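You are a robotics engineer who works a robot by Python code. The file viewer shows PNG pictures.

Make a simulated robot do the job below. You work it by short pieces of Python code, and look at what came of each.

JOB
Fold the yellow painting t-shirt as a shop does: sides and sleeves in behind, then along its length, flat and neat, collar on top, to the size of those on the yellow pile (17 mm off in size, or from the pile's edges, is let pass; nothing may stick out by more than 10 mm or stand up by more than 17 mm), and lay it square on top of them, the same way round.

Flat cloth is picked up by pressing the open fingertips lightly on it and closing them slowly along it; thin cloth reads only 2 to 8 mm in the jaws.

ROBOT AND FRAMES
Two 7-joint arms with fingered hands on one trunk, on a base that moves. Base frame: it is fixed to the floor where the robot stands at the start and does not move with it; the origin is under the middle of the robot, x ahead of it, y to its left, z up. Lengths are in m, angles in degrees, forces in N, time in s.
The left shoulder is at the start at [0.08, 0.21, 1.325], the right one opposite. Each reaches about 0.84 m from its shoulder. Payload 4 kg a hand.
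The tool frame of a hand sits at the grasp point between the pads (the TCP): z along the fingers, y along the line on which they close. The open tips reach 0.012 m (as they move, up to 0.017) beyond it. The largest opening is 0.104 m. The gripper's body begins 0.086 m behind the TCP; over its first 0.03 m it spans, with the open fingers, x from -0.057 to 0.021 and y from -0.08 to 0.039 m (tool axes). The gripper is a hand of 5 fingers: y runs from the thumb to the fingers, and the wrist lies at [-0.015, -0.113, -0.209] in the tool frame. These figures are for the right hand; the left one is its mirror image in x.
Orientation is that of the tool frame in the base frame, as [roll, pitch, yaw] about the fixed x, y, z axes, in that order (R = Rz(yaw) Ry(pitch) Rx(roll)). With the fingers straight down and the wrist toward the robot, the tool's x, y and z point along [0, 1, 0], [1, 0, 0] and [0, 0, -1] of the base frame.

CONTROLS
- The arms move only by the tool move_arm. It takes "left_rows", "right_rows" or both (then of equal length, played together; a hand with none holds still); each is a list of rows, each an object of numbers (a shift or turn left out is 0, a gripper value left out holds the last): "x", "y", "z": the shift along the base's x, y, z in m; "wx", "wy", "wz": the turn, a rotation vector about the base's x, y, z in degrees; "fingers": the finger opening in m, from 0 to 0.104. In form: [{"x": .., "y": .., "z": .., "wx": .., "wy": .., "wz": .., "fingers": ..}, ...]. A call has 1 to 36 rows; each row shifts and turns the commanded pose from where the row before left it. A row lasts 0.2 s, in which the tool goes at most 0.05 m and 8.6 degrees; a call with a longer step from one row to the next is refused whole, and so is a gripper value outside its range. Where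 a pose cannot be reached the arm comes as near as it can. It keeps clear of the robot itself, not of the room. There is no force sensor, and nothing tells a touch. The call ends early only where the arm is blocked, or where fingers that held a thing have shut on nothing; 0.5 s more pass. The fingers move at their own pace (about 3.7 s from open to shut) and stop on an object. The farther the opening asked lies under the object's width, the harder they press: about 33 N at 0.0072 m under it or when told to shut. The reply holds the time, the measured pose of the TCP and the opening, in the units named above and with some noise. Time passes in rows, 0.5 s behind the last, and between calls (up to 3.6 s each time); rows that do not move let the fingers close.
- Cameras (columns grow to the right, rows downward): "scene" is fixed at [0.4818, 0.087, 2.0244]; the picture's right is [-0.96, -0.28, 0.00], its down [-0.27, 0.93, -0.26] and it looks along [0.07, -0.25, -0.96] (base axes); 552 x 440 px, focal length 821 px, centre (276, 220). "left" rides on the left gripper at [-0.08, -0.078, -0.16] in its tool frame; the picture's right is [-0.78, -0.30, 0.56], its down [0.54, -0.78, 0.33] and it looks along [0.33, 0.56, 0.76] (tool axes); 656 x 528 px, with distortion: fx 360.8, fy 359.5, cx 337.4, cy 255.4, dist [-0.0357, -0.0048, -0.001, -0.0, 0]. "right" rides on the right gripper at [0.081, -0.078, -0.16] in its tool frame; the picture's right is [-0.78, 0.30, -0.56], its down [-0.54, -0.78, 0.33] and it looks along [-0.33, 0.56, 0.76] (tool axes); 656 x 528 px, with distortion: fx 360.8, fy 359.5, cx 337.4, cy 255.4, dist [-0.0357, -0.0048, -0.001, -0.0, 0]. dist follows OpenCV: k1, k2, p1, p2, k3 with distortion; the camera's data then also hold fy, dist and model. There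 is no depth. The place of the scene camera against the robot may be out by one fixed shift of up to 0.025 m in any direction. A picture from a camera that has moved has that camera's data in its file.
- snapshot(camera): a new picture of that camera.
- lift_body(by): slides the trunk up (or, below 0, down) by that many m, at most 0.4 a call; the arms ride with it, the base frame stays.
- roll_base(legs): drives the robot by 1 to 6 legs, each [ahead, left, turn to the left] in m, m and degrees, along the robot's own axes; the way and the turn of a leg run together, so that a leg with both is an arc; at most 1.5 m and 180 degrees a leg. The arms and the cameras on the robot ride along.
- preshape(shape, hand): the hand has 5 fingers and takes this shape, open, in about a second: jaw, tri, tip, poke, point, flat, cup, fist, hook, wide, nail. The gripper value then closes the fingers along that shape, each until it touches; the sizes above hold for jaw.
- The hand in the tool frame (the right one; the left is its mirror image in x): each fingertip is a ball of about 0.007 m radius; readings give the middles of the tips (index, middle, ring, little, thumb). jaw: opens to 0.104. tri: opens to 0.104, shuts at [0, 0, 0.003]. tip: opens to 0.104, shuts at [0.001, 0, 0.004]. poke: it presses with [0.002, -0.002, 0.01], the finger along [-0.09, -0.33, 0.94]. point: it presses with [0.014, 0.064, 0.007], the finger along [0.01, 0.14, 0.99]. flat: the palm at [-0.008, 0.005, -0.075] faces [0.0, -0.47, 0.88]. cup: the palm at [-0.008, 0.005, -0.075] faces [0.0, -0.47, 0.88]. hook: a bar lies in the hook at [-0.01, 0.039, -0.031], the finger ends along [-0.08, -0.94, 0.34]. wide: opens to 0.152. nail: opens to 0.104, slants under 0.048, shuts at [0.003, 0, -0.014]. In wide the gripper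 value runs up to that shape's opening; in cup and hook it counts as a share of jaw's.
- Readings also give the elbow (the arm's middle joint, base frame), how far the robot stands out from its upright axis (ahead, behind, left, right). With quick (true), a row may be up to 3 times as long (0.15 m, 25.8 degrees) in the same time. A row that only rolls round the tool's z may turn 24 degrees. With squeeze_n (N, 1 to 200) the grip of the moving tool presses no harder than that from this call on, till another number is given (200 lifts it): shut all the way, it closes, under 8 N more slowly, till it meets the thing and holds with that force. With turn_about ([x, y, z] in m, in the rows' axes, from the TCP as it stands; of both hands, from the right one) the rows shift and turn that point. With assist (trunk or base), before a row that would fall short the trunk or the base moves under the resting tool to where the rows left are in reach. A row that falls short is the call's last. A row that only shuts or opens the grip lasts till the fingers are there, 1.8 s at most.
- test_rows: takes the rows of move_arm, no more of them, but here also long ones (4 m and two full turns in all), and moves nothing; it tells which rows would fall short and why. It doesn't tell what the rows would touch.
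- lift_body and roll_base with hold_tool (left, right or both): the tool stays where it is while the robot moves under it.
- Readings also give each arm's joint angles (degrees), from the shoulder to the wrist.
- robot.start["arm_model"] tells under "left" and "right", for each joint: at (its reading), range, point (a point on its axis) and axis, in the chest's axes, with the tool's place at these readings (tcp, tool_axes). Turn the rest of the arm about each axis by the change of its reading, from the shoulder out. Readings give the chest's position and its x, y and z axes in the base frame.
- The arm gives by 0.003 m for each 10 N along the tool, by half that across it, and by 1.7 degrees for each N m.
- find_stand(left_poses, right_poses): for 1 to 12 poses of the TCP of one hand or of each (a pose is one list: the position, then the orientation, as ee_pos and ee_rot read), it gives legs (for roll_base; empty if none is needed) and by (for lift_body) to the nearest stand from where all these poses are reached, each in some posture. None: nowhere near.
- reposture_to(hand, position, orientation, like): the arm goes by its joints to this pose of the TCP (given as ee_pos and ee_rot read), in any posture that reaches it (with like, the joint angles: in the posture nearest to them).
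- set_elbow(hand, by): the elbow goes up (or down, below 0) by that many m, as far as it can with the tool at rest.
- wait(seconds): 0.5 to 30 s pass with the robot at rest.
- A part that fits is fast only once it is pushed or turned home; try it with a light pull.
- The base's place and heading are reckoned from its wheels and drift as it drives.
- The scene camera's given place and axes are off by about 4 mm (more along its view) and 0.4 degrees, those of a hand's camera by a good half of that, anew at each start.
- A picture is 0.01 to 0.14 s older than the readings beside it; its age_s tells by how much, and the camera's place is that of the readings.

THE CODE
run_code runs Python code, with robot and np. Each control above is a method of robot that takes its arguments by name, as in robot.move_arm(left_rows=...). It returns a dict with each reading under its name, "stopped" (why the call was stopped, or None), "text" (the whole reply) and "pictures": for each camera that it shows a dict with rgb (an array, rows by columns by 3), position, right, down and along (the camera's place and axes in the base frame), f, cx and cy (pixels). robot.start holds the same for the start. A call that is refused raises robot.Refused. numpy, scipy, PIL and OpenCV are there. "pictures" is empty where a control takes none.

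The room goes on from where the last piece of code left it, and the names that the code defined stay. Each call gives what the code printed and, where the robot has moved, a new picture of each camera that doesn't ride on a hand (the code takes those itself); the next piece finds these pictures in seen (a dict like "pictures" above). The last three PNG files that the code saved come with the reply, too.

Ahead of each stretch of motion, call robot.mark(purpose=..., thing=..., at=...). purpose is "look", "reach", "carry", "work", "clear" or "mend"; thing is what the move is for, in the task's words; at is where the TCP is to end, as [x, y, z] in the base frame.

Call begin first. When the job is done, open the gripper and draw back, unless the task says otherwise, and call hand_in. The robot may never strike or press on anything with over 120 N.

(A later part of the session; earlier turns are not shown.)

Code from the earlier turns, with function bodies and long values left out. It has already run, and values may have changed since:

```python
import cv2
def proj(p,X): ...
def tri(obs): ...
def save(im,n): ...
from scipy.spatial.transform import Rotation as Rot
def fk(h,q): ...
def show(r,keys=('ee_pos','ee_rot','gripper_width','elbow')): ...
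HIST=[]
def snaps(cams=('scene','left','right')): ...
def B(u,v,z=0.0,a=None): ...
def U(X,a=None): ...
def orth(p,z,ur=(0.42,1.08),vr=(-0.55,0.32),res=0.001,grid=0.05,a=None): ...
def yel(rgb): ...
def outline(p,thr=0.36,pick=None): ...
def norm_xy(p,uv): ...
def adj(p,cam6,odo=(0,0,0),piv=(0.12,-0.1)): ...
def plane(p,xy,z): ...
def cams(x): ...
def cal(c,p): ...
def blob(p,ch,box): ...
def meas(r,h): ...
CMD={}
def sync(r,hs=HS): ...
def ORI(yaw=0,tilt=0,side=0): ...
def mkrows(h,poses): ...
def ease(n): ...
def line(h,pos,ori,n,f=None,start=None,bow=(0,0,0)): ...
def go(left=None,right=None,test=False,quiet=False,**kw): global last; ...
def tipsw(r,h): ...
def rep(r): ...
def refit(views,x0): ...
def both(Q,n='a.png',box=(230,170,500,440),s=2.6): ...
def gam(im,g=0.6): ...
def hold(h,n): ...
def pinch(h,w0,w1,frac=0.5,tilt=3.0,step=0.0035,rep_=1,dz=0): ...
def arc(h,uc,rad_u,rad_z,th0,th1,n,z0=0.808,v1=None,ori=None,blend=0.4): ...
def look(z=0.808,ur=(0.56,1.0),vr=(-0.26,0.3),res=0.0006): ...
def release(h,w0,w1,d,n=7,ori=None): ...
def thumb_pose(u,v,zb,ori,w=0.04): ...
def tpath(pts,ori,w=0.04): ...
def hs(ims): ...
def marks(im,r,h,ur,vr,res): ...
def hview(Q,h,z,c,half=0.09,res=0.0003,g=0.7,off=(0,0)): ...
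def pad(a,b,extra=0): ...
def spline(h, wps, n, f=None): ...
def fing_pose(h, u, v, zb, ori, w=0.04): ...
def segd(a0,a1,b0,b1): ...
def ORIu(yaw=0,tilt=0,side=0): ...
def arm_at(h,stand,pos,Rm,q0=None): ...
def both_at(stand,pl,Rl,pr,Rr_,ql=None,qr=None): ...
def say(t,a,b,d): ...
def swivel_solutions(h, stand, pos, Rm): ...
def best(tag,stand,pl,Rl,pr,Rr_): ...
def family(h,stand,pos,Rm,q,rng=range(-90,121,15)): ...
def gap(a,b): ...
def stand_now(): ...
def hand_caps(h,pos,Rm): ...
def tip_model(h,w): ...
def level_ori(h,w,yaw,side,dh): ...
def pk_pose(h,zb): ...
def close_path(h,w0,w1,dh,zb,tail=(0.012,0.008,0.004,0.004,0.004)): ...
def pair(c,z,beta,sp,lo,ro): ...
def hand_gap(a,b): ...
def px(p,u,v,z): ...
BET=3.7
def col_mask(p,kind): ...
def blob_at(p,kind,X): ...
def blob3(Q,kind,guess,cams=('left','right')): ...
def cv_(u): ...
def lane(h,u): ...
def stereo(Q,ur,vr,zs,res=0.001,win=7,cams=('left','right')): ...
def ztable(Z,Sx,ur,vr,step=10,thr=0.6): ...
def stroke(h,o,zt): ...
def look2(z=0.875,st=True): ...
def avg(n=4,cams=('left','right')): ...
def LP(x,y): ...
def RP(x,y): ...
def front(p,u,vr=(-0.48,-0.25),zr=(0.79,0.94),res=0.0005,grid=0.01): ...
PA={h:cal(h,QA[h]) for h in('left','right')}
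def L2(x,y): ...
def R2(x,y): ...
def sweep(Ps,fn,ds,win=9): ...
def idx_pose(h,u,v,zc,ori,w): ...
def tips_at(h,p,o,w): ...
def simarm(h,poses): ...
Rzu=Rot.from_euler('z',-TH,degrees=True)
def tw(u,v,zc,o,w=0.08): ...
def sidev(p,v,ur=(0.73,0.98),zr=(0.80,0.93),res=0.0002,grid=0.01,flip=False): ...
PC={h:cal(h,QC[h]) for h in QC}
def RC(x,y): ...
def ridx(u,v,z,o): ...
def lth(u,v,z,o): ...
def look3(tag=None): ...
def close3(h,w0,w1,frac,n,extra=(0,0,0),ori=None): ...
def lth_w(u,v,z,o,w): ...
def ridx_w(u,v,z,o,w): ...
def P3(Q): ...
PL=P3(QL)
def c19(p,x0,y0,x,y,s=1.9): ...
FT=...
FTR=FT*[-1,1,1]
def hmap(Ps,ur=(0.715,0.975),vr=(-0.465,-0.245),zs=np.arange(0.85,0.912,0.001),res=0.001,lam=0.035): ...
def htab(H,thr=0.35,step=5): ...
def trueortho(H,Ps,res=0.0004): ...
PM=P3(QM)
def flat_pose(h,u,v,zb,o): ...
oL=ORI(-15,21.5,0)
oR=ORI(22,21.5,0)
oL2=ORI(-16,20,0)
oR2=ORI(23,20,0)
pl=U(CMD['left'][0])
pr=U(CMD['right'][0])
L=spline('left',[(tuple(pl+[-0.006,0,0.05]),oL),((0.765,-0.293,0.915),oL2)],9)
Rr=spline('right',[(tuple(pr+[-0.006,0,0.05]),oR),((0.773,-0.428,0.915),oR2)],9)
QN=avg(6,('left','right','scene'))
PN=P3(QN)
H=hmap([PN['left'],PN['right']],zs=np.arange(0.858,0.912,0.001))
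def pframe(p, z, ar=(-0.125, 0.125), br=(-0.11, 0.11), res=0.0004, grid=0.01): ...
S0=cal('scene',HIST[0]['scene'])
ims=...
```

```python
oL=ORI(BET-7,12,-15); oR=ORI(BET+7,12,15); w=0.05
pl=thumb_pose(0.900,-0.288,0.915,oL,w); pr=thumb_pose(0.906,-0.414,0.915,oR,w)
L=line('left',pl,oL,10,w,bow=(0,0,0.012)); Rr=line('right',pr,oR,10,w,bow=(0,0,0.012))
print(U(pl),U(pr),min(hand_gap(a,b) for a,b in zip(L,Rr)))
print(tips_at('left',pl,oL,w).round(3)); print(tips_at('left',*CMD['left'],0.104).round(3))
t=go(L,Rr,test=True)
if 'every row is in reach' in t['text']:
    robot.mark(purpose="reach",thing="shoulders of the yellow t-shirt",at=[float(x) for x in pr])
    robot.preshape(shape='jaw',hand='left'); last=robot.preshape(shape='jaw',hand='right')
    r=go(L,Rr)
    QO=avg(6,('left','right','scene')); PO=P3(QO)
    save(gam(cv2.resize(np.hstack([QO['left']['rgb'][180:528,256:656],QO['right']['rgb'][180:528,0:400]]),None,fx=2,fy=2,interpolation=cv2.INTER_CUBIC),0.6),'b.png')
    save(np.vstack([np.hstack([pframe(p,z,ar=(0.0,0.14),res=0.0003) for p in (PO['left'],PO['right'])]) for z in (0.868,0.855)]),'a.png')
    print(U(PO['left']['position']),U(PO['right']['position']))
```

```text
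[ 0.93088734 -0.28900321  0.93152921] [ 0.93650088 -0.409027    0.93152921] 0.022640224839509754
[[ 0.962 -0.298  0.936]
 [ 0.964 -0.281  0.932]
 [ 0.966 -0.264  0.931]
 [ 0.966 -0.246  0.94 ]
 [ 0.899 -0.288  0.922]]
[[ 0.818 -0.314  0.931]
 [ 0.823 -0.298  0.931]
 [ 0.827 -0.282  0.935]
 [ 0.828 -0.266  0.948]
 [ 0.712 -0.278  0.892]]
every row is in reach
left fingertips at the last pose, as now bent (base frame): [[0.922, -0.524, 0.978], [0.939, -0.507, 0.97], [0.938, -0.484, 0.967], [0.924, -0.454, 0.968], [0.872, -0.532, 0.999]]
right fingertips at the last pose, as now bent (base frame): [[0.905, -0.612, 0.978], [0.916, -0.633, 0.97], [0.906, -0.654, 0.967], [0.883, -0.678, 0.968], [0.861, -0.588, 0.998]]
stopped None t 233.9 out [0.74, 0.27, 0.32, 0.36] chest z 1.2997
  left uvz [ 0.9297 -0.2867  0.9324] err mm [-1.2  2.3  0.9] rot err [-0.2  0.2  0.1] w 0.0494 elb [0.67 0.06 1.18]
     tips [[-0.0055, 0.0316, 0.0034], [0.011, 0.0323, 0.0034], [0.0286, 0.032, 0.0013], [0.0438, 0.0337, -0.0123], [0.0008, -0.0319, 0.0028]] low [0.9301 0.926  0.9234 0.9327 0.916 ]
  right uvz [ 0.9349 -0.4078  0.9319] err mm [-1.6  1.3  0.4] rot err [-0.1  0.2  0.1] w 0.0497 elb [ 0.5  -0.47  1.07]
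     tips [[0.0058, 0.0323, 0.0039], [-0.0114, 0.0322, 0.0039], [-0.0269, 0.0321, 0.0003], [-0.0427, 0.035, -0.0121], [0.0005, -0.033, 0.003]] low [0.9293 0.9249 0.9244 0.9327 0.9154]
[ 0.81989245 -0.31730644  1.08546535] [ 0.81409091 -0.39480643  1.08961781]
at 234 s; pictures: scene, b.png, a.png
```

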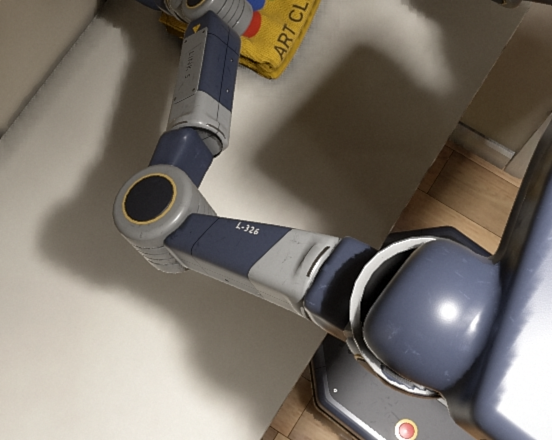

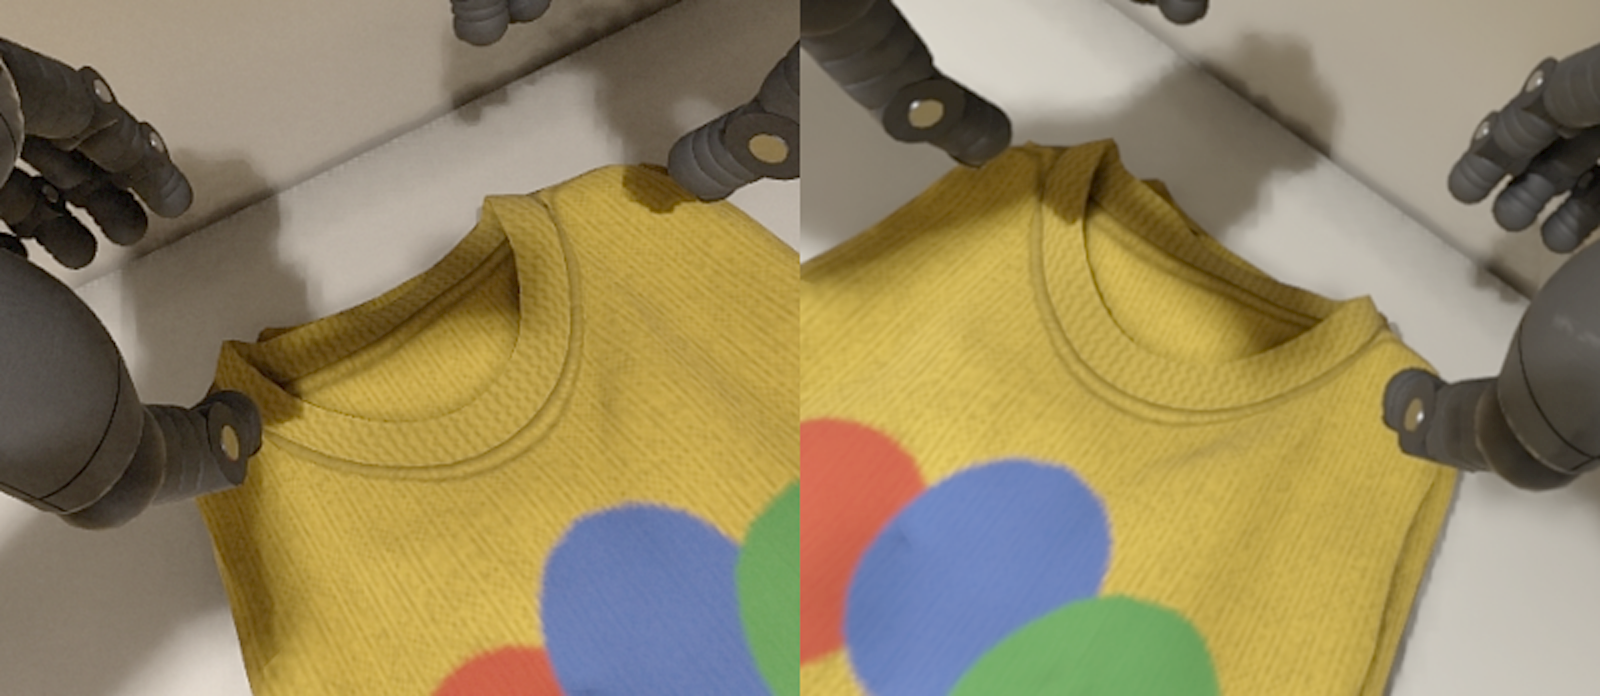

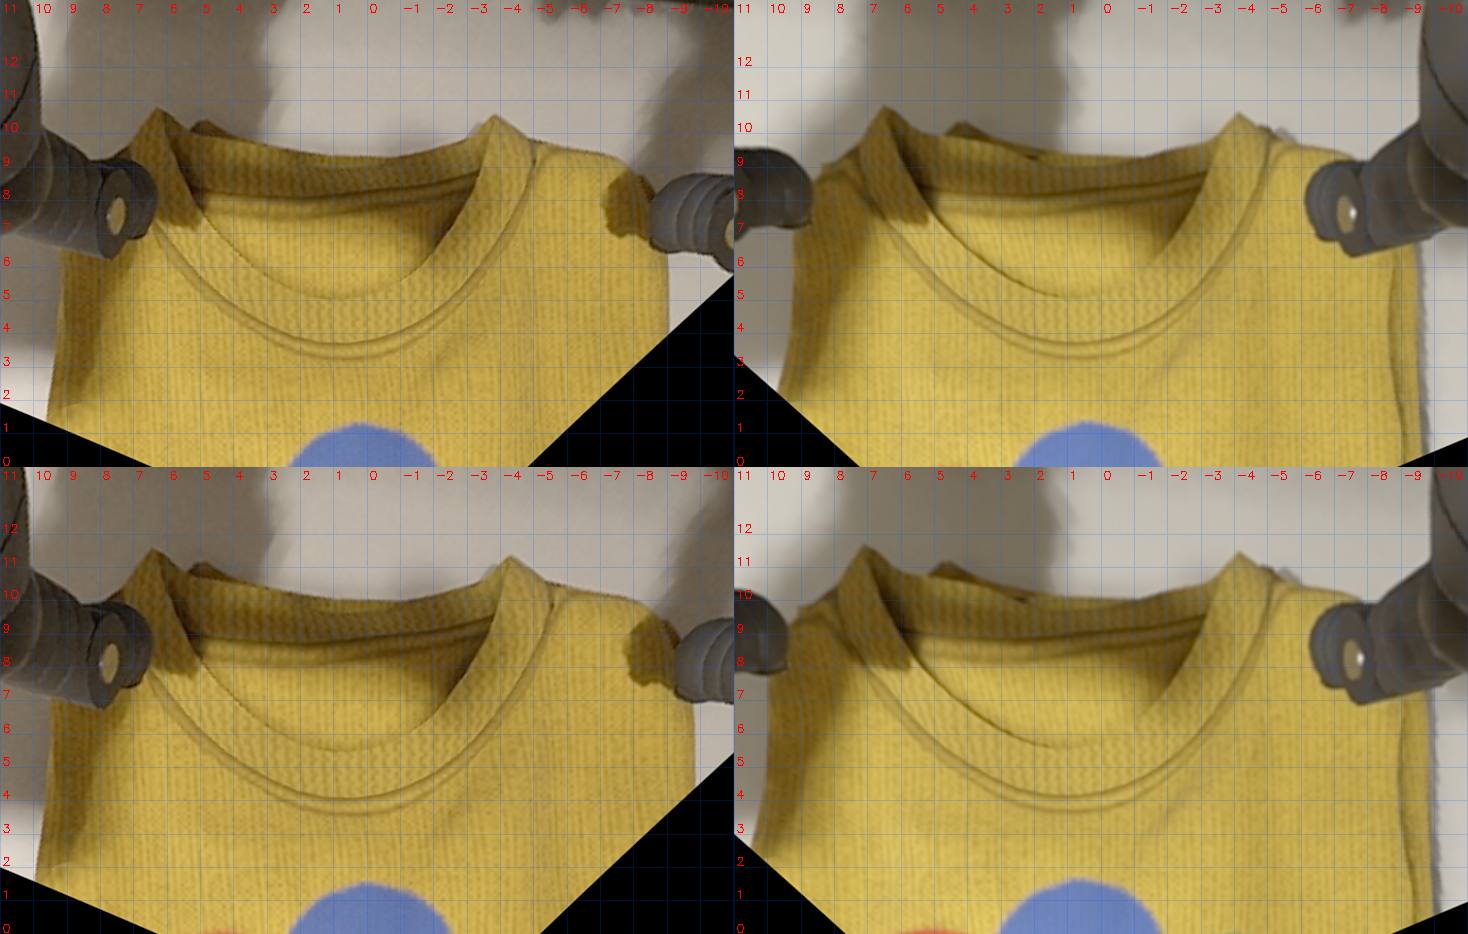

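```python
w=0.05
a0=thumb_pose(0.903,-0.281,0.8575,oL,w); b0=thumb_pose(0.912,-0.416,0.8595,oR,w)
L=line('left',a0,oL,6); Rr=line('right',b0,oR,6)
L+=line('left',a0+B(0.012,-0.002,-0.001),None,5,start=L[-1]); Rr+=line('right',b0+B(0.009,-0.003,-0.001),None,5,start=Rr[-1])
print(min(hand_gap(a,b) for a,b in zip(L,Rr)))
robot.mark(purpose="work",thing="shoulders of the yellow t-shirt, drawn level with the pile's",at=[float(x) for x in Rr[-1][0]])
r=go(L,Rr)
QP=avg(4,('left','right','scene')); PP=P3(QP)
save(gam(cv2.resize(np.hstack([QP['left']['rgb'][180:528,256:656],QP['right']['rgb'][180:528,0:400]]),None,fx=2,fy=2,interpolation=cv2.INTER_CUBIC),0.6),'b.png')
save(np.vstack([np.hstack([pframe(p,z,ar=(0.0,0.14),res=0.0003) for p in (PP['left'],PP['right'])]) for z in (0.868,)]),'a.png')
```

```text
0.03129155901260472
stopped None t 236.6 out [0.76, 0.27, 0.3, 0.35] chest z 1.2999
  left uvz [ 0.9447 -0.2824  0.8738] err mm [-1.2  1.6  0.8] rot err [-0.2  0.2  0.1] w 0.0502 elb [0.66 0.04 1.15]
     tips [[-0.0055, 0.0316, 0.0034], [0.011, 0.0323, 0.0034], [0.0286, 0.032, 0.0013], [0.0438, 0.0337, -0.0123], [0.0002, -0.0336, 0.0029]] low [0.8715 0.8674 0.8648 0.8741 0.8571]
  right uvz [ 0.9501 -0.4135  0.8745] err mm [-1.4  0.5 -0.5] rot err [-0.1  0.2  0.1] w 0.0502 elb [ 0.52 -0.46  1.08]
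     tips [[0.0058, 0.0323, 0.0039], [-0.0114, 0.0322, 0.0039], [-0.0269, 0.0321, 0.0003], [-0.0427, 0.035, -0.0121], [0.0005, -0.033, 0.003]] low [0.8719 0.8675 0.867  0.8753 0.858 ]
at 237 s; pictures: scene, b.png, a.png
```

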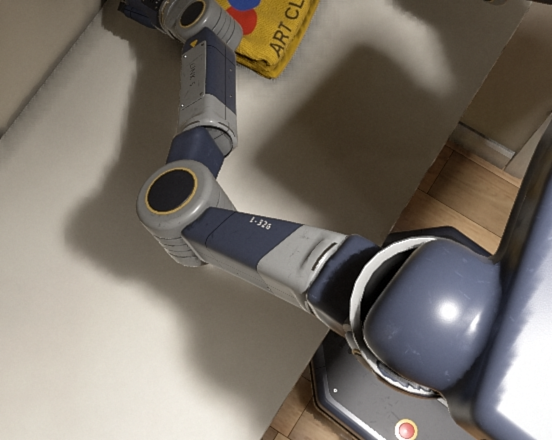

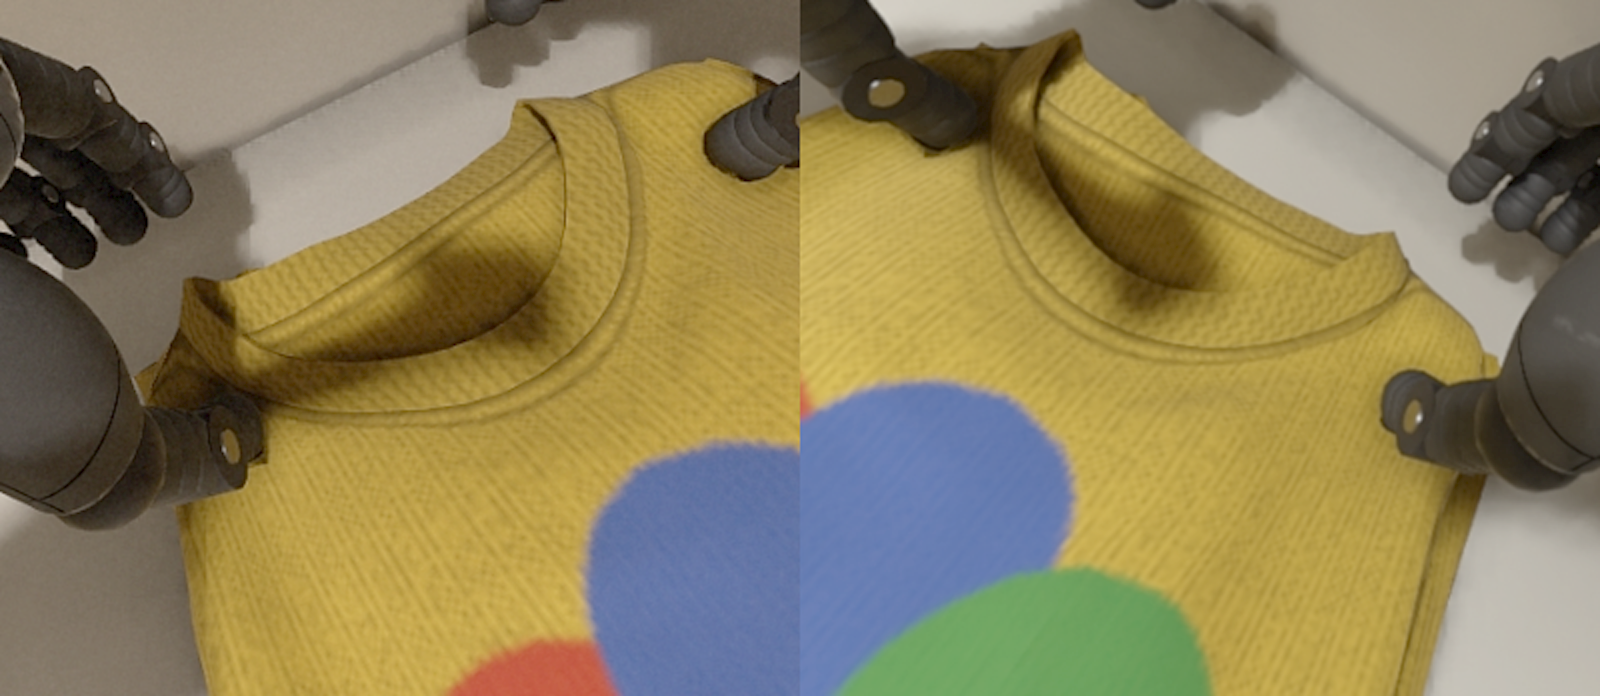

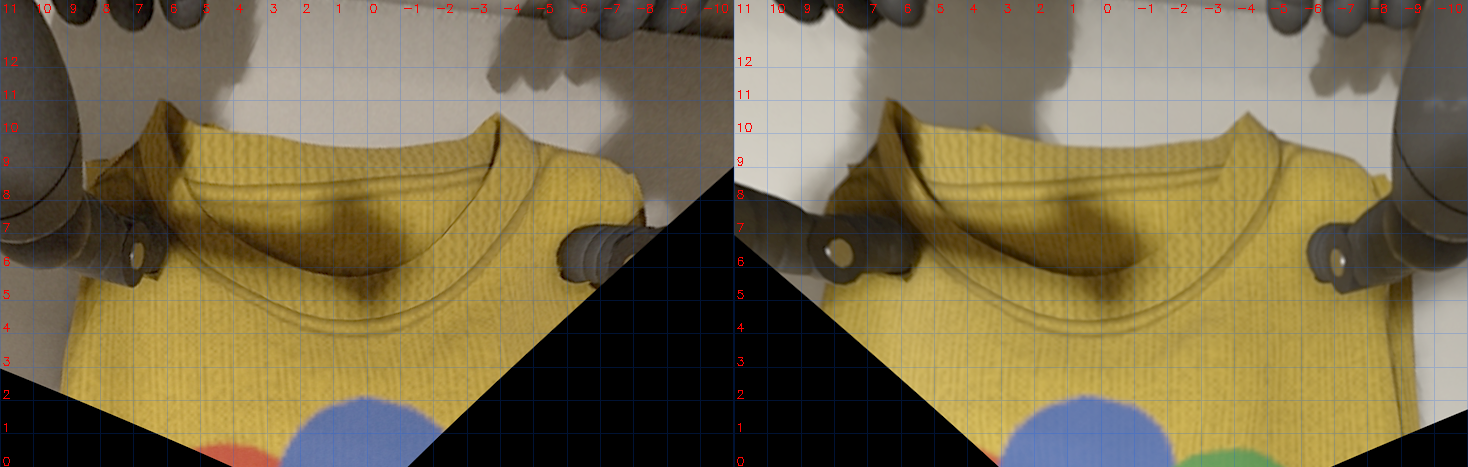

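```python
def AB(a,b,z):
    be=np.radians(BET); return B(0.846+a*np.cos(be)-b*np.sin(be),-0.355+a*np.sin(be)+b*np.cos(be),z)
def toAB(X):
    x=U(X); be=np.radians(BET); du,dv=x[0]-0.846,x[1]+0.355; return np.array([du*np.cos(be)+dv*np.sin(be),-du*np.sin(be)+dv*np.cos(be),x[2]])
cL=ORI(BET+32,0,-90); cR=ORI(BET-32,0,90)
def chop(h,a,bplane,z):
    # palm plane at bplane, TCP at a along the pile
    return AB(a,bplane+(-0.0655 if h=='left' else 0.0655),z)
for h,o,F,bp in(('left',cL,FT,0.09),('right',cR,FTR,-0.09)):
    p=chop(h,0.0,bp,0.903); print(h,[toAB(p+o.apply(f)).round(3).tolist() for f in F],'wrist',U(p+o.apply([0.015 if h=='left' else -0.015,-0.113,-0.209])).round(3))
n=16
eL=chop('left',-0.012,0.135,0.975); eR=chop('right',-0.012,-0.135,0.975)
L=spline('left',[(tuple(U(CMD['left'][0])+[-0.025,0.004,0.07]),ORI(BET+4,8,-40)),(tuple(U(eL)),cL)],n,0.07)
Rr=spline('right',[(tuple(U(CMD['right'][0])+[-0.025,-0.006,0.07]),ORI(BET-4,8,40)),(tuple(U(eR)),cR)],n,0.07)
sl=simarm('left',L); sr=simarm('right',Rr)
for i,(a,b) in enumerate(zip(L,Rr)):
    tl=tips_at('left',a[0],a[1],0.06); tr=tips_at('right',b[0],b[1],0.06)
    print(i,round(hand_gap(a,b),3),'Lth',tl[4].round(3),'minz',round(tl[:,2].min(),3),round(tr[:,2].min(),3),'maxu',round(max(tl[:,0].max(),tr[:,0].max()),3),sl[i][0],sr[i][0],sr[i][1],sr[i][2])
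print(max(np.linalg.norm([r_['wx'],r_['wy'],r_['wz']]) for r_ in mkrows('right',Rr)+mkrows('left',L)))
La=line('left',chop('left',-0.012,0.112,0.903),cL,5,start=L[-1]); Ra=line('right',chop('right',0.0,-0.112,0.903),cR,5,start=Rr[-1])
Lb=line('left',chop('left',-0.012,0.088,0.903),cL,3,start=La[-1]); Rb=line('right',chop('right',0.0,-0.088,0.903),cR,3,start=Ra[-1])
print(simarm('left',L+La+Lb)[-1],simarm('right',Rr+Ra+Rb)[-1],hand_gap(Lb[-1],Rb[-1]))
t=go(L+La+Lb,Rr+Ra+Rb,test=True)
```

```text
left [[0.069, 0.096, 0.916], [0.08, 0.097, 0.892], [0.07, 0.097, 0.87], [0.045, 0.095, 0.848], [0.023, 0.094, 0.943]] wrist [ 0.631 -0.227  0.888]
right [[0.069, -0.096, 0.916], [0.08, -0.097, 0.892], [0.07, -0.097, 0.87], [0.045, -0.095, 0.848], [0.023, -0.094, 0.943]] wrist [ 0.649 -0.51   0.888]
0 0.049 Lth [ 0.909 -0.283  0.868] minz 0.868 0.87 maxu 0.996 [  1.  60. -93.  46.  16. -36.  95.] [ 19.  46. -27.  37.  63. -45. -39.] [ 0.52  -0.463  1.081] [ 0.815 -0.514  1.049]
1 0.061 Lth [ 0.908 -0.283  0.875] minz 0.875 0.878 maxu 0.995 [  3.  60. -92.  48.  15. -36.  96.] [ 20.  47. -26.  37.  64. -46. -38.] [ 0.52  -0.464  1.082] [ 0.814 -0.52   1.054]
2 0.075 Lth [ 0.907 -0.283  0.884] minz 0.884 0.886 maxu 0.993 [  5.  60. -91.  50.  14. -36.  98.] [ 20.  47. -26.  38.  65. -48. -36.] [ 0.52  -0.467  1.082] [ 0.814 -0.526  1.059]
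3 0.091 Lth [ 0.905 -0.284  0.894] minz 0.894 0.896 maxu 0.991 [  7.  59. -90.  53.  13. -36.  99.] [ 21.  47. -25.  38.  66. -50. -34.] [ 0.519 -0.469  1.083] [ 0.812 -0.534  1.064]
4 0.109 Lth [ 0.902 -0.284  0.905] minz 0.905 0.907 maxu 0.988 [  9.  58. -89.  56.  12. -35. 101.] [ 22.  47. -24.  39.  67. -52. -32.] [ 0.518 -0.471  1.083] [ 0.81  -0.541  1.07 ]
5 0.128 Lth [ 0.898 -0.285  0.915] minz 0.915 0.918 maxu 0.983 [ 12.  57. -88.  60.  10. -35. 103.] [ 23.  47. -23.  40.  68. -54. -30.] [ 0.516 -0.473  1.082] [ 0.806 -0.55   1.074]
6 0.149 Lth [ 0.892 -0.286  0.926] minz 0.923 0.926 maxu 0.976 [ 14.  56. -87.  63.   8. -35. 106.] [ 24.  46. -23.  41.  69. -57. -27.] [ 0.511 -0.475  1.08 ] [ 0.801 -0.558  1.077]
7 0.155 Lth [ 0.884 -0.287  0.935] minz 0.93 0.932 maxu 0.967 [ 17.  53. -86.  66.   6. -35. 108.] [ 25.  45. -22.  44.  70. -59. -25.] [ 0.505 -0.476  1.076] [ 0.792 -0.565  1.078]
8 0.164 Lth [ 0.874 -0.291  0.943] minz 0.933 0.935 maxu 0.955 [ 19.  45. -81.  70.  -8. -33. 117.] [ 27.  41. -19.  47.  74. -59. -23.] [ 0.489 -0.471  1.062] [ 0.771 -0.575  1.063]
9 0.169 Lth [ 0.863 -0.295  0.95 ] minz 0.934 0.935 maxu 0.942 [ 20.  36. -75.  73. -23. -31. 126.] [ 28.  37. -16.  50.  78. -60. -21.] [ 0.471 -0.462  1.049] [ 0.748 -0.58   1.045]
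10 0.171 Lth [ 0.851 -0.298  0.955] minz 0.934 0.935 maxu 0.928 [ 19.  28. -69.  74. -39. -29. 137.] [ 29.  32. -14.  53.  82. -60. -20.] [ 0.454 -0.451  1.036] [ 0.725 -0.581  1.026]
11 0.17 Lth [ 0.839 -0.302  0.96 ] minz 0.934 0.934 maxu 0.915 [ 18.  22. -66.  75. -56. -28. 154.] [ 30.  28. -11.  55.  86. -59. -18.] [ 0.437 -0.439  1.026] [ 0.703 -0.579  1.009]
12 0.168 Lth [ 0.827 -0.305  0.965] minz 0.933 0.934 maxu 0.902 [ 17.  19. -67.  74. -71. -31. 171.] [ 30.  24. -10.  58.  90. -59. -17.] [ 0.421 -0.427  1.018] [ 0.683 -0.574  0.993]
13 0.164 Lth [ 0.816 -0.307  0.969] minz 0.932 0.933 maxu 0.891 [-49.   9.  17.  75. -89. -19. 171.] [ 30.  20.  -8.  60.  94. -59. -16.] [ 0.408 -0.416  1.012] [ 0.665 -0.568  0.979]
14 0.16 Lth [ 0.808 -0.31   0.972] minz 0.932 0.932 maxu 0.881 [-71.  10.  41.  77. -90. -20. 171.] [ 30.  17.  -7.  61.  97. -58. -15.] [ 0.396 -0.406  1.008] [ 0.651 -0.562  0.968]
15 0.157 Lth [ 0.8   -0.311  0.975] minz 0.932 0.932 maxu 0.873 [-84.  11.  54.  79. -90. -20. 171.] [ 30.  15.  -6.  62. 100. -58. -15.] [ 0.387 -0.399  1.006] [ 0.639 -0.556  0.96 ]
8.906553129297945
(array([-68.,  17.,  37.,  65., -90., -23., 171.]), array([ 0.405, -0.017,  1.008]), array([ 0.627, -0.217,  0.969])) (array([ 21.,  16.,  -5.,  47., 113., -55., -34.]), array([ 0.397, -0.393,  1.007]), array([ 0.648, -0.508,  0.888])) 0.06325553196865222
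every row is in reach
left fingertips at the last pose, as now bent (base frame): [[0.764, -0.506, 0.91], [0.764, -0.506, 0.893], [0.762, -0.503, 0.876], [0.759, -0.49, 0.861], [0.703, -0.529, 0.904]]
right fingertips at the last pose, as now bent (base frame): [[0.763, -0.58, 0.909], [0.763, -0.58, 0.892], [0.761, -0.583, 0.876], [0.755, -0.594, 0.86], [0.714, -0.537, 0.903]]
at 237 s; pictures: scene
```

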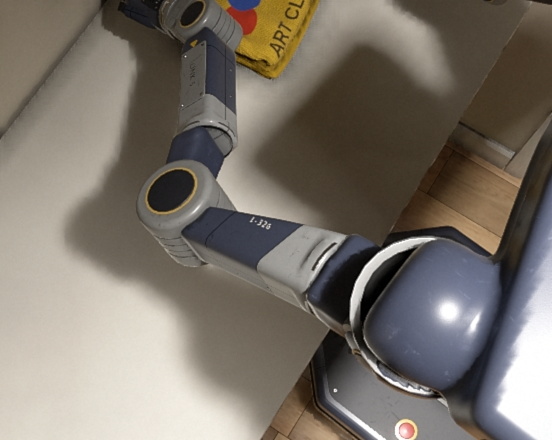

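```python
st=stand_now()
for yaw,roll in ((32,90),(32,80),(24,90)):
  o=ORI(BET+yaw,0,-roll)
  for z in (0.975,0.903):
    p=chop('left',-0.012,0.1,z)
    for q0 in ([10,20,-70,70,-70,-30,165],[10,20,-70,70,100,30,0],[-60,15,40,70,90,30,0]):
        F=family('left',st,U(p),(Rzu*o).as_matrix(),q0,rng=range(-120,61,20))
        print(yaw,roll,z,[(f['q'].round(0).astype(int)[[0,1,2,4,5,6]].tolist(),f['elb'].round(2).tolist()) for f in F[::2]])
```

```text
32 90 0.975 []
32 90 0.975 [([-1, 51, -113, 139, 76, 34], [0.64, 0.04, 1.12]), ([2, 27, -76, 106, 56, 21], [0.53, 0.06, 1.03]), ([-15, 16, -40, 87, 43, 19], [0.47, 0.04, 1.01]), ([-43, 14, 0, 73, 36, 21], [0.43, 0.01, 1.0]), ([-72, 16, 40, 55, 29, 28], [0.4, -0.02, 1.01])]
32 90 0.975 [([0, 50, -112, 137, 75, 34], [0.63, 0.04, 1.11]), ([3, 28, -78, 107, 56, 21], [0.54, 0.06, 1.03]), ([-15, 16, -40, 87, 43, 19], [0.47, 0.04, 1.01]), ([-43, 14, 0, 73, 36, 21], [0.43, 0.01, 1.0]), ([-72, 16, 40, 55, 29, 28], [0.4, -0.02, 1.01])]
32 90 0.903 []
32 90 0.903 [([-13, 48, -120, 145, 75, 50], [0.62, -0.01, 1.11]), ([-8, 31, -80, 106, 61, 39], [0.55, 0.03, 1.04]), ([-21, 21, -40, 78, 50, 39], [0.49, 0.02, 1.01]), ([-43, 18, 0, 56, 43, 43], [0.45, -0.0, 1.01]), ([-66, 21, 40, 30, 37, 52], [0.41, -0.04, 1.01])]
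32 90 0.903 [([-13, 48, -120, 145, 75, 50], [0.62, -0.01, 1.11]), ([-8, 31, -80, 106, 61, 39], [0.55, 0.03, 1.04]), ([-21, 21, -40, 78, 50, 39], [0.49, 0.02, 1.01]), ([-43, 18, 0, 56, 43, 43], [0.45, -0.0, 1.01]), ([-66, 21, 40, 30, 37, 52], [0.41, -0.04, 1.01])]
32 80 0.975 [([-35, 13, -11, -80, -36, 170], [0.44, 0.02, 1.0]), ([-45, 13, 2, -83, -34, 170], [0.43, 0.01, 1.0]), ([-62, 14, 24, -88, -30, 170], [0.41, 0.0, 1.0]), ([-76, 17, 44, -95, -25, 170], [0.39, -0.02, 1.01])]
32 80 0.975 [([0, 59, -118, 155, 76, 26], [0.66, 0.03, 1.15]), ([5, 28, -76, 120, 54, 1], [0.53, 0.07, 1.03]), ([-14, 16, -40, 106, 42, -6], [0.47, 0.04, 1.01]), ([-43, 13, 0, 97, 34, -9], [0.43, 0.02, 1.0]), ([-73, 16, 40, 86, 26, -9], [0.4, -0.01, 1.01])]
32 80 0.975 [([4, 50, -107, 143, 71, 17], [0.63, 0.06, 1.11]), ([5, 27, -76, 119, 54, 1], [0.53, 0.07, 1.03]), ([-14, 16, -40, 106, 42, -6], [0.47, 0.04, 1.01]), ([-43, 13, 0, 97, 34, -9], [0.43, 0.02, 1.0]), ([-73, 16, 40, 86, 26, -9], [0.4, -0.01, 1.01])]
32 80 0.903 []
32 80 0.903 [([-7, 51, -119, 150, 72, 35], [0.63, 0.01, 1.12]), ([-2, 30, -80, 115, 56, 19], [0.54, 0.05, 1.04]), ([-18, 18, -40, 92, 43, 15], [0.48, 0.03, 1.01]), ([-43, 15, 0, 76, 35, 17], [0.44, 0.01, 1.01]), ([-69, 18, 40, 55, 28, 23], [0.4, -0.02, 1.01])]
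32 80 0.903 [([-5, 48, -113, 144, 70, 32], [0.62, 0.02, 1.1]), ([-2, 29, -78, 113, 55, 19], [0.54, 0.05, 1.04]), ([-18, 18, -40, 92, 43, 15], [0.48, 0.03, 1.01]), ([-43, 15, 0, 76, 35, 17], [0.44, 0.01, 1.01]), ([-69, 18, 40, 55, 28, 23], [0.4, -0.02, 1.01])]
24 90 0.975 []
24 90 0.975 [([6, 51, -116, 131, 67, 37], [0.64, 0.07, 1.12]), ([12, 26, -80, 99, 44, 24], [0.53, 0.08, 1.03]), ([-8, 14, -40, 77, 30, 25], [0.46, 0.05, 1.01]), ([-38, 12, 0, 62, 24, 31], [0.43, 0.03, 1.0]), ([-68, 14, 40, 39, 18, 43], [0.4, -0.0, 1.01])]
24 90 0.975 [([8, 49, -113, 128, 65, 36], [0.63, 0.07, 1.11]), ([11, 25, -78, 97, 43, 24], [0.52, 0.08, 1.03]), ([-8, 14, -40, 77, 30, 25], [0.46, 0.05, 1.01]), ([-38, 12, 0, 62, 24, 31], [0.43, 0.03, 1.0]), ([-68, 14, 40, 39, 18, 43], [0.4, -0.0, 1.01])]
24 90 0.903 []
24 90 0.903 [([-5, 47, -120, 132, 68, 52], [0.62, 0.02, 1.1]), ([0, 28, -80, 92, 51, 44], [0.54, 0.06, 1.03]), ([-14, 18, -40, 63, 39, 47], [0.48, 0.04, 1.01]), ([-38, 16, 0, 40, 33, 55], [0.44, 0.01, 1.01]), ([-62, 18, 40, 12, 30, 68], [0.41, -0.02, 1.01])]
24 90 0.903 [([-5, 47, -120, 132, 68, 52], [0.62, 0.02, 1.1]), ([0, 28, -79, 91, 50, 44], [0.54, 0.06, 1.03]), ([-14, 18, -40, 63, 39, 47], [0.48, 0.04, 1.01]), ([-38, 16, 0, 40, 33, 55], [0.44, 0.01, 1.01]), ([-62, 18, 40, 12, 30, 68], [0.41, -0.02, 1.01])]
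at 237 s; pictures: none, as the robot has not moved
```

```python
qa=np.array(last['left_joint angles'],float); print(qa)
F=family('left',st,U(eL),(Rzu*cL).as_matrix(),[10,20,-70,70,100,30,0],rng=range(-100,-59,10)); qb=min(F,key=lambda f:abs(f['q'][2]+85))['q']; print(qb.round(0))
Rz=Rot.from_euler('z',st[2],degrees=True).as_matrix(); o0=np.array([st[0],st[1],st[3]])
n=22; Lq=[]
for tt in ease(n):
    p,R_,pts=fk('left',qa+(qb-qa)*tt); Lq.append((p@Rz.T+o0,Rzu.inv()*Rot.from_matrix(Rz@R_)))
p0,R0,_=fk('left',qa); R0=Rzu.inv()*Rot.from_matrix(Rz@R0); corr0=(CMD['left'][1]*R0.inv()).as_rotvec(); corr1=(cL*Lq[-1][1].inv()).as_rotvec()
Lp=spline('left',[(tuple(U(CMD['left'][0])+[-0.03,0.002,0.075]),cL),(tuple(U(eL)),cL)],n,0.07)
L=[(Lp[i][0],Rot.from_rotvec(corr0*(1-tt)+corr1*tt)*Lq[i][1],0.07) for i,tt in enumerate(ease(n))]
Rr=spline('right',[(tuple(U(CMD['right'][0])+[-0.03,-0.006,0.075]),ORI(BET-4,8,40)),(tuple(U(eR)),cR)],n,0.07)
sl=simarm('left',L)
for i,(a,b) in enumerate(zip(L,Rr)):
    tl=tips_at('left',a[0],a[1],0.06); tr=tips_at('right',b[0],b[1],0.06)
    print(i,round(hand_gap(a,b),3),'jointlin pos',Lq[i][0].round(3),'Lth',tl[4].round(3),'minz',round(tl[:,2].min(),3),'maxu',round(tl[:,0].max(),3),'tipgap',np.linalg.norm(tl[:,None]-tr[None],axis=2).min().round(3),sl[i][0])
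print(max(np.linalg.norm([r_['wx'],r_['wy'],r_['wz']]) for r_ in mkrows('right',Rr)+mkrows('left',L)))
La=line('left',chop('left',-0.012,0.112,0.903),cL,5,start=L[-1]); Ra=line('right',chop('right',0.0,-0.112,0.903),cR,5,start=Rr[-1])
Lb=line('left',chop('left',-0.012,0.088,0.903),cL,3,start=La[-1]); Rb=line('right',chop('right',0.0,-0.088,0.903),cR,3,start=Ra[-1])
print(simarm('left',L+La+Lb)[-1])
t=go(L+La+Lb,Rr+Ra+Rb,test=True)
```

```text
[  0.6  60.5 -93.1  45.5  15.7 -36.7  93.9]
[ 17.  27. -90.  70. 107.  56.  21.]
0 0.053 jointlin pos [ 0.931 -0.292  0.87 ] Lth [ 0.908 -0.281  0.868] minz 0.868 maxu 0.987 tipgap 0.107 [  1.  61. -93.  45.  22. -33.  89.]
1 0.069 jointlin pos [ 0.915 -0.302  0.863] Lth [ 0.907 -0.28   0.875] minz 0.875 maxu 0.988 tipgap 0.107 [  3.  62. -94.  45.  30. -30.  82.]
2 0.087 jointlin pos [ 0.897 -0.315  0.857] Lth [ 0.906 -0.278  0.882] minz 0.882 maxu 0.989 tipgap 0.107 [  5.  64. -95.  45.  41. -26.  73.]
3 0.109 jointlin pos [ 0.877 -0.328  0.853] Lth [ 0.904 -0.277  0.89 ] minz 0.886 maxu 0.989 tipgap 0.107 [  7.  64. -95.  45.  56. -22.  60.]
4 0.131 jointlin pos [ 0.856 -0.343  0.852] Lth [ 0.903 -0.275  0.898] minz 0.89 maxu 0.989 tipgap 0.106 [  9.  63. -91.  44.  73. -21.  40.]
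5 0.137 jointlin pos [ 0.835 -0.357  0.854] Lth [ 0.901 -0.274  0.907] minz 0.896 maxu 0.988 tipgap 0.107 [ 10.  60. -82.  42.  86. -24.  20.]
6 0.143 jointlin pos [ 0.816 -0.371  0.861] Lth [ 0.898 -0.272  0.915] minz 0.902 maxu 0.985 tipgap 0.107 [ 11.  56. -73.  40.  96. -27.   4.]
7 0.149 jointlin pos [ 0.798 -0.384  0.872] Lth [ 0.895 -0.272  0.923] minz 0.906 maxu 0.982 tipgap 0.108 [ 11.  53. -65.  39. 104. -31.  -8.]
8 0.155 jointlin pos [ 0.785 -0.395  0.886] Lth [ 0.891 -0.272  0.93 ] minz 0.911 maxu 0.978 tipgap 0.11 [ 11.  50. -59.  38. 110. -34. -17.]
9 0.16 jointlin pos [ 0.775 -0.403  0.903] Lth [ 0.886 -0.273  0.936] minz 0.915 maxu 0.972 tipgap 0.113 [ 11.  47. -53.  38. 115. -36. -24.]
10 0.165 jointlin pos [ 0.77  -0.407  0.921] Lth [ 0.879 -0.275  0.942] minz 0.92 maxu 0.965 tipgap 0.116 [ 11.  43. -48.  39. 120. -37. -29.]
11 0.17 jointlin pos [ 0.77  -0.407  0.939] Lth [ 0.871 -0.277  0.947] minz 0.923 maxu 0.957 tipgap 0.121 [ 10.  39. -44.  41. 124. -36. -34.]
12 0.173 jointlin pos [ 0.773 -0.403  0.956] Lth [ 0.863 -0.281  0.951] minz 0.926 maxu 0.948 tipgap 0.127 [ 10.  33. -39.  45. 129. -35. -39.]
13 0.175 jointlin pos [ 0.779 -0.395  0.969] Lth [ 0.854 -0.284  0.955] minz 0.929 maxu 0.938 tipgap 0.128 [  8.  28. -34.  48. 134. -32. -45.]
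14 0.175 jointlin pos [ 0.788 -0.384  0.98 ] Lth [ 0.845 -0.289  0.958] minz 0.93 maxu 0.927 tipgap 0.123 [  4.  23. -28.  52. 140. -29. -52.]
15 0.174 jointlin pos [ 0.797 -0.371  0.987] Lth [ 0.836 -0.293  0.962] minz 0.931 maxu 0.915 tipgap 0.117 [ -2.  18. -21.  56. 149. -25. -62.]
16 0.172 jointlin pos [ 0.805 -0.356  0.99 ] Lth [ 0.828 -0.297  0.965] minz 0.931 maxu 0.904 tipgap 0.112 [-12.  14. -12.  60. 162. -22. -75.]
17 0.17 jointlin pos [ 0.813 -0.34   0.99 ] Lth [ 0.821 -0.301  0.967] minz 0.932 maxu 0.894 tipgap 0.107 [-42.  12.  23.  63. 163. -21. -82.]
18 0.166 jointlin pos [ 0.819 -0.325  0.988] Lth [ 0.814 -0.304  0.97 ] minz 0.932 maxu 0.884 tipgap 0.103 [-71.  15.  57.  65. 163. -20. -88.]
19 0.163 jointlin pos [ 0.824 -0.31   0.984] Lth [ 0.809 -0.307  0.972] minz 0.932 maxu 0.876 tipgap 0.099 [-86.  20.  76.  67. 163. -19. -94.]
20 0.16 jointlin pos [ 0.827 -0.297  0.98 ] Lth [ 0.804 -0.309  0.974] minz 0.932 maxu 0.868 tipgap 0.096 [-93.  25.  87.  69. 163. -19. -99.]
21 0.157 jointlin pos [ 0.83  -0.286  0.975] Lth [ 0.8   -0.311  0.975] minz 0.932 maxu 0.862 tipgap 0.094 [ -97.   29.   93.   70.  163.  -19. -104.]
6.489484915391446
(array([ -77.,   34.,   84.,   41.,  159.,  -38., -108.]), array([ 0.394, -0.113,  1.051]), array([ 0.618, -0.23 ,  0.888]))
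every row is in reach
left fingertips at the last pose, as now bent (base frame): [[0.764, -0.506, 0.91], [0.764, -0.506, 0.893], [0.763, -0.503, 0.876], [0.759, -0.49, 0.861], [0.703, -0.529, 0.904]]
right fingertips at the last pose, as now bent (base frame): [[0.763, -0.58, 0.909], [0.763, -0.58, 0.892], [0.761, -0.583, 0.876], [0.755, -0.594, 0.86], [0.714, -0.537, 0.903]]
at 237 s; pictures: scene
```

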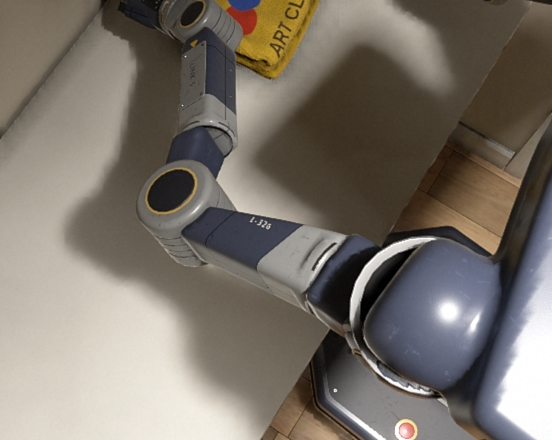

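```python
wq=0.076; sL=ORI(BET+3.5,0,-3)
def lside(bsurf,z): 
    return thumb_pose(*U(AB(-0.02,bsurf+0.008,0))[:2],z-0.007,sL,wq)
p=lside(0.089,0.858); print([toAB(B(*x)).round(3).tolist() for x in tips_at('left',p,sL,wq)])
n=16
eL=lside(0.118,0.905); eR=chop('right',-0.005,-0.135,0.972)
L=spline('left',[(tuple(U(CMD['left'][0])+[-0.018,0.012,0.05]),ORI(BET-2,6,-10)),(tuple(U(eL)),sL)],n,wq)
Rr=spline('right',[(tuple(U(CMD['right'][0])+[-0.025,-0.006,0.07]),ORI(BET-4,8,46)),(tuple(U(eR)),cR)],n,0.09)
La=line('left',lside(0.112,0.858),sL,5,start=L[-1]); Ra=line('right',chop('right',-0.005,-0.113,0.903),cR,5,start=Rr[-1])
Lb=line('left',lside(0.089,0.858),sL,3,start=La[-1]); Rb=line('right',chop('right',-0.005,-0.089,0.903),cR,3,start=Ra[-1])
print([round(hand_gap(a,b),3) for a,b in zip(L+La+Lb,Rr+Ra+Rb)])
print([round(tips_at('right',b[0],b[1],0.09)[:,0].max(),3) for b in Rr],[round(tips_at('right',b[0],b[1],0.09)[:,2].min(),3) for b in Rr])
print(simarm('left',L+La+Lb)[-1],simarm('right',Rr+Ra+Rb)[-1],max(np.linalg.norm([r_['wx'],r_['wy'],r_['wz']]) for r_ in mkrows('right',Rr)))
t=go(L+La+Lb,Rr+Ra+Rb,test=True)
```

```text
[[0.07, 0.096, 0.857], [0.069, 0.113, 0.856], [0.069, 0.131, 0.859], [0.069, 0.146, 0.872], [-0.021, 0.097, 0.858]]
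[np.float64(0.044), np.float64(0.05), np.float64(0.057), np.float64(0.065), np.float64(0.074), np.float64(0.085), np.float64(0.097), np.float64(0.11), np.float64(0.125), np.float64(0.14), np.float64(0.147), np.float64(0.147), np.float64(0.147), np.float64(0.147), np.float64(0.147), np.float64(0.147), np.float64(0.145), np.float64(0.143), np.float64(0.142), np.float64(0.141), np.float64(0.14), np.float64(0.131), np.float64(0.119), np.float64(0.111)]
[np.float64(1.011), np.float64(1.009), np.float64(1.008), np.float64(1.005), np.float64(1.002), np.float64(0.997), np.float64(0.991), np.float64(0.983), np.float64(0.971), np.float64(0.959), np.float64(0.946), np.float64(0.933), np.float64(0.921), np.float64(0.91), np.float64(0.901), np.float64(0.893)] [np.float64(0.867), np.float64(0.875), np.float64(0.883), np.float64(0.894), np.float64(0.904), np.float64(0.915), np.float64(0.926), np.float64(0.931), np.float64(0.933), np.float64(0.934), np.float64(0.934), np.float64(0.933), np.float64(0.932), np.float64(0.931), np.float64(0.93), np.float64(0.929)]
(array([ -2.,  61., -94.,  55.,  28., -65.,  92.]), array([0.662, 0.032, 1.158]), array([ 0.749, -0.242,  1.069])) (array([ 21.,  15.,  -3.,  48., 112., -55., -33.]), array([ 0.394, -0.391,  1.006]), array([ 0.643, -0.509,  0.888])) 8.111569186211685
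every row is in reach
left fingertips at the last pose, as now bent (base frame): [[0.813, -0.453, 0.858], [0.815, -0.437, 0.857], [0.817, -0.42, 0.859], [0.821, -0.404, 0.871], [0.749, -0.441, 0.858]]
right fingertips at the last pose, as now bent (base frame): [[0.758, -0.58, 0.909], [0.758, -0.58, 0.892], [0.756, -0.584, 0.876], [0.75, -0.594, 0.86], [0.709, -0.538, 0.903]]
at 237 s; pictures: scene
```

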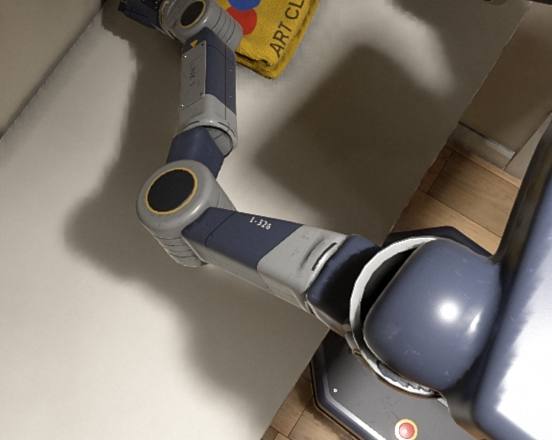

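```python
L=[(a[0],a[1],None if i<4 else a[2]) for i,a in enumerate(L)]; Rr=[(a[0],a[1],None if i<4 else a[2]) for i,a in enumerate(Rr)]
robot.mark(purpose="reach",thing="side edges of the yellow t-shirt, to square them",at=[float(x) for x in eR])
r=go(L,Rr)
last=robot.preshape(shape='flat',hand='right')
La=line('left',lside(0.114,0.858),sL,7); Ra=line('right',chop('right',-0.005,-0.116,0.903),cR,7,bow=B(0,-0.006,0))
r=go(La,Ra)
QQ=avg(4,('left','right','scene')); PQ=P3(QQ)
save(gam(np.hstack([QQ['left']['rgb'],QQ['right']['rgb']]),0.6),'b.png')
save(np.hstack([pframe(PQ[c],0.868,br=(-0.13,0.13)) for c in ('left','right','scene')]),'a.png')
print(toAB(PQ['left']['position']),toAB(PQ['right']['position']))
print([toAB(np.array(r['right_ee_pos'])+cR.apply(f)).round(3).tolist() for f in r['right_fingertips']])
```

```text
stopped None t 240.4 out [0.65, 0.27, 0.33, 0.42] chest z 1.3003
  left uvz [ 0.8616 -0.2228  0.908 ] err mm [-1.2  2.   0. ] rot err [-0.2  0.1 -0.1] w 0.0762 elb [0.67 0.08 1.18]
     tips [[-0.0064, 0.0463, 0.0037], [0.0109, 0.0454, 0.0038], [0.0281, 0.0447, 0.0012], [0.042, 0.0453, -0.0125], [-0.0002, -0.0461, 0.0036]] low [0.8976 0.8965 0.8982 0.9111 0.8975]
  right uvz [ 0.844  -0.424   0.9718] err mm [-1.5  0.7 -0.2] rot err [-0.   0.1  0. ] w 0.09 elb [ 0.39 -0.4   1.01]
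     tips [[0.0055, 0.0521, 0.0046], [-0.0108, 0.0514, 0.0038], [-0.0274, 0.0533, 0.0013], [-0.0433, 0.0504, -0.0161], [0.0, -0.0522, 0.0019]] low [0.9702 0.9539 0.9373 0.9215 0.9649]
stopped None t 243.1 out [0.69, 0.27, 0.32, 0.4] chest z 1.3004
  left uvz [ 0.8617 -0.2275  0.8607] err mm [-1.3  1.3 -0.3] rot err [-0.2  0.1 -0.2] w 0.0762 elb [0.66 0.06 1.16]
     tips [[-0.0064, 0.0463, 0.0037], [0.0109, 0.0454, 0.0038], [0.0281, 0.0447, 0.0012], [0.042, 0.0453, -0.0125], [-0.0002, -0.0461, 0.0036]] low [0.8503 0.8492 0.8509 0.8638 0.8502]
  right uvz [ 0.843  -0.4051  0.903 ] err mm [-1.3  0.6  0. ] rot err [ 0.  -0.   0.1] w 0.0959 elb [ 0.4  -0.4   1.01]
     tips [[0.0124, 0.0962, -0.0248], [-0.0105, 0.1058, -0.0193], [-0.0328, 0.0977, -0.024], [-0.0534, 0.0715, -0.031], [0.0398, 0.0563, -0.0472]] low [0.9084 0.8855 0.8632 0.8426 0.9358]
[-0.04579521  0.0502984   1.02156922] [-0.16134241 -0.14438535  0.98327877]
[[0.062, -0.122, 0.915], [0.073, -0.122, 0.893], [0.064, -0.122, 0.87], [0.038, -0.114, 0.85], [0.017, -0.12, 0.943]]
at 243 s; pictures: scene, b.png, a.png
```

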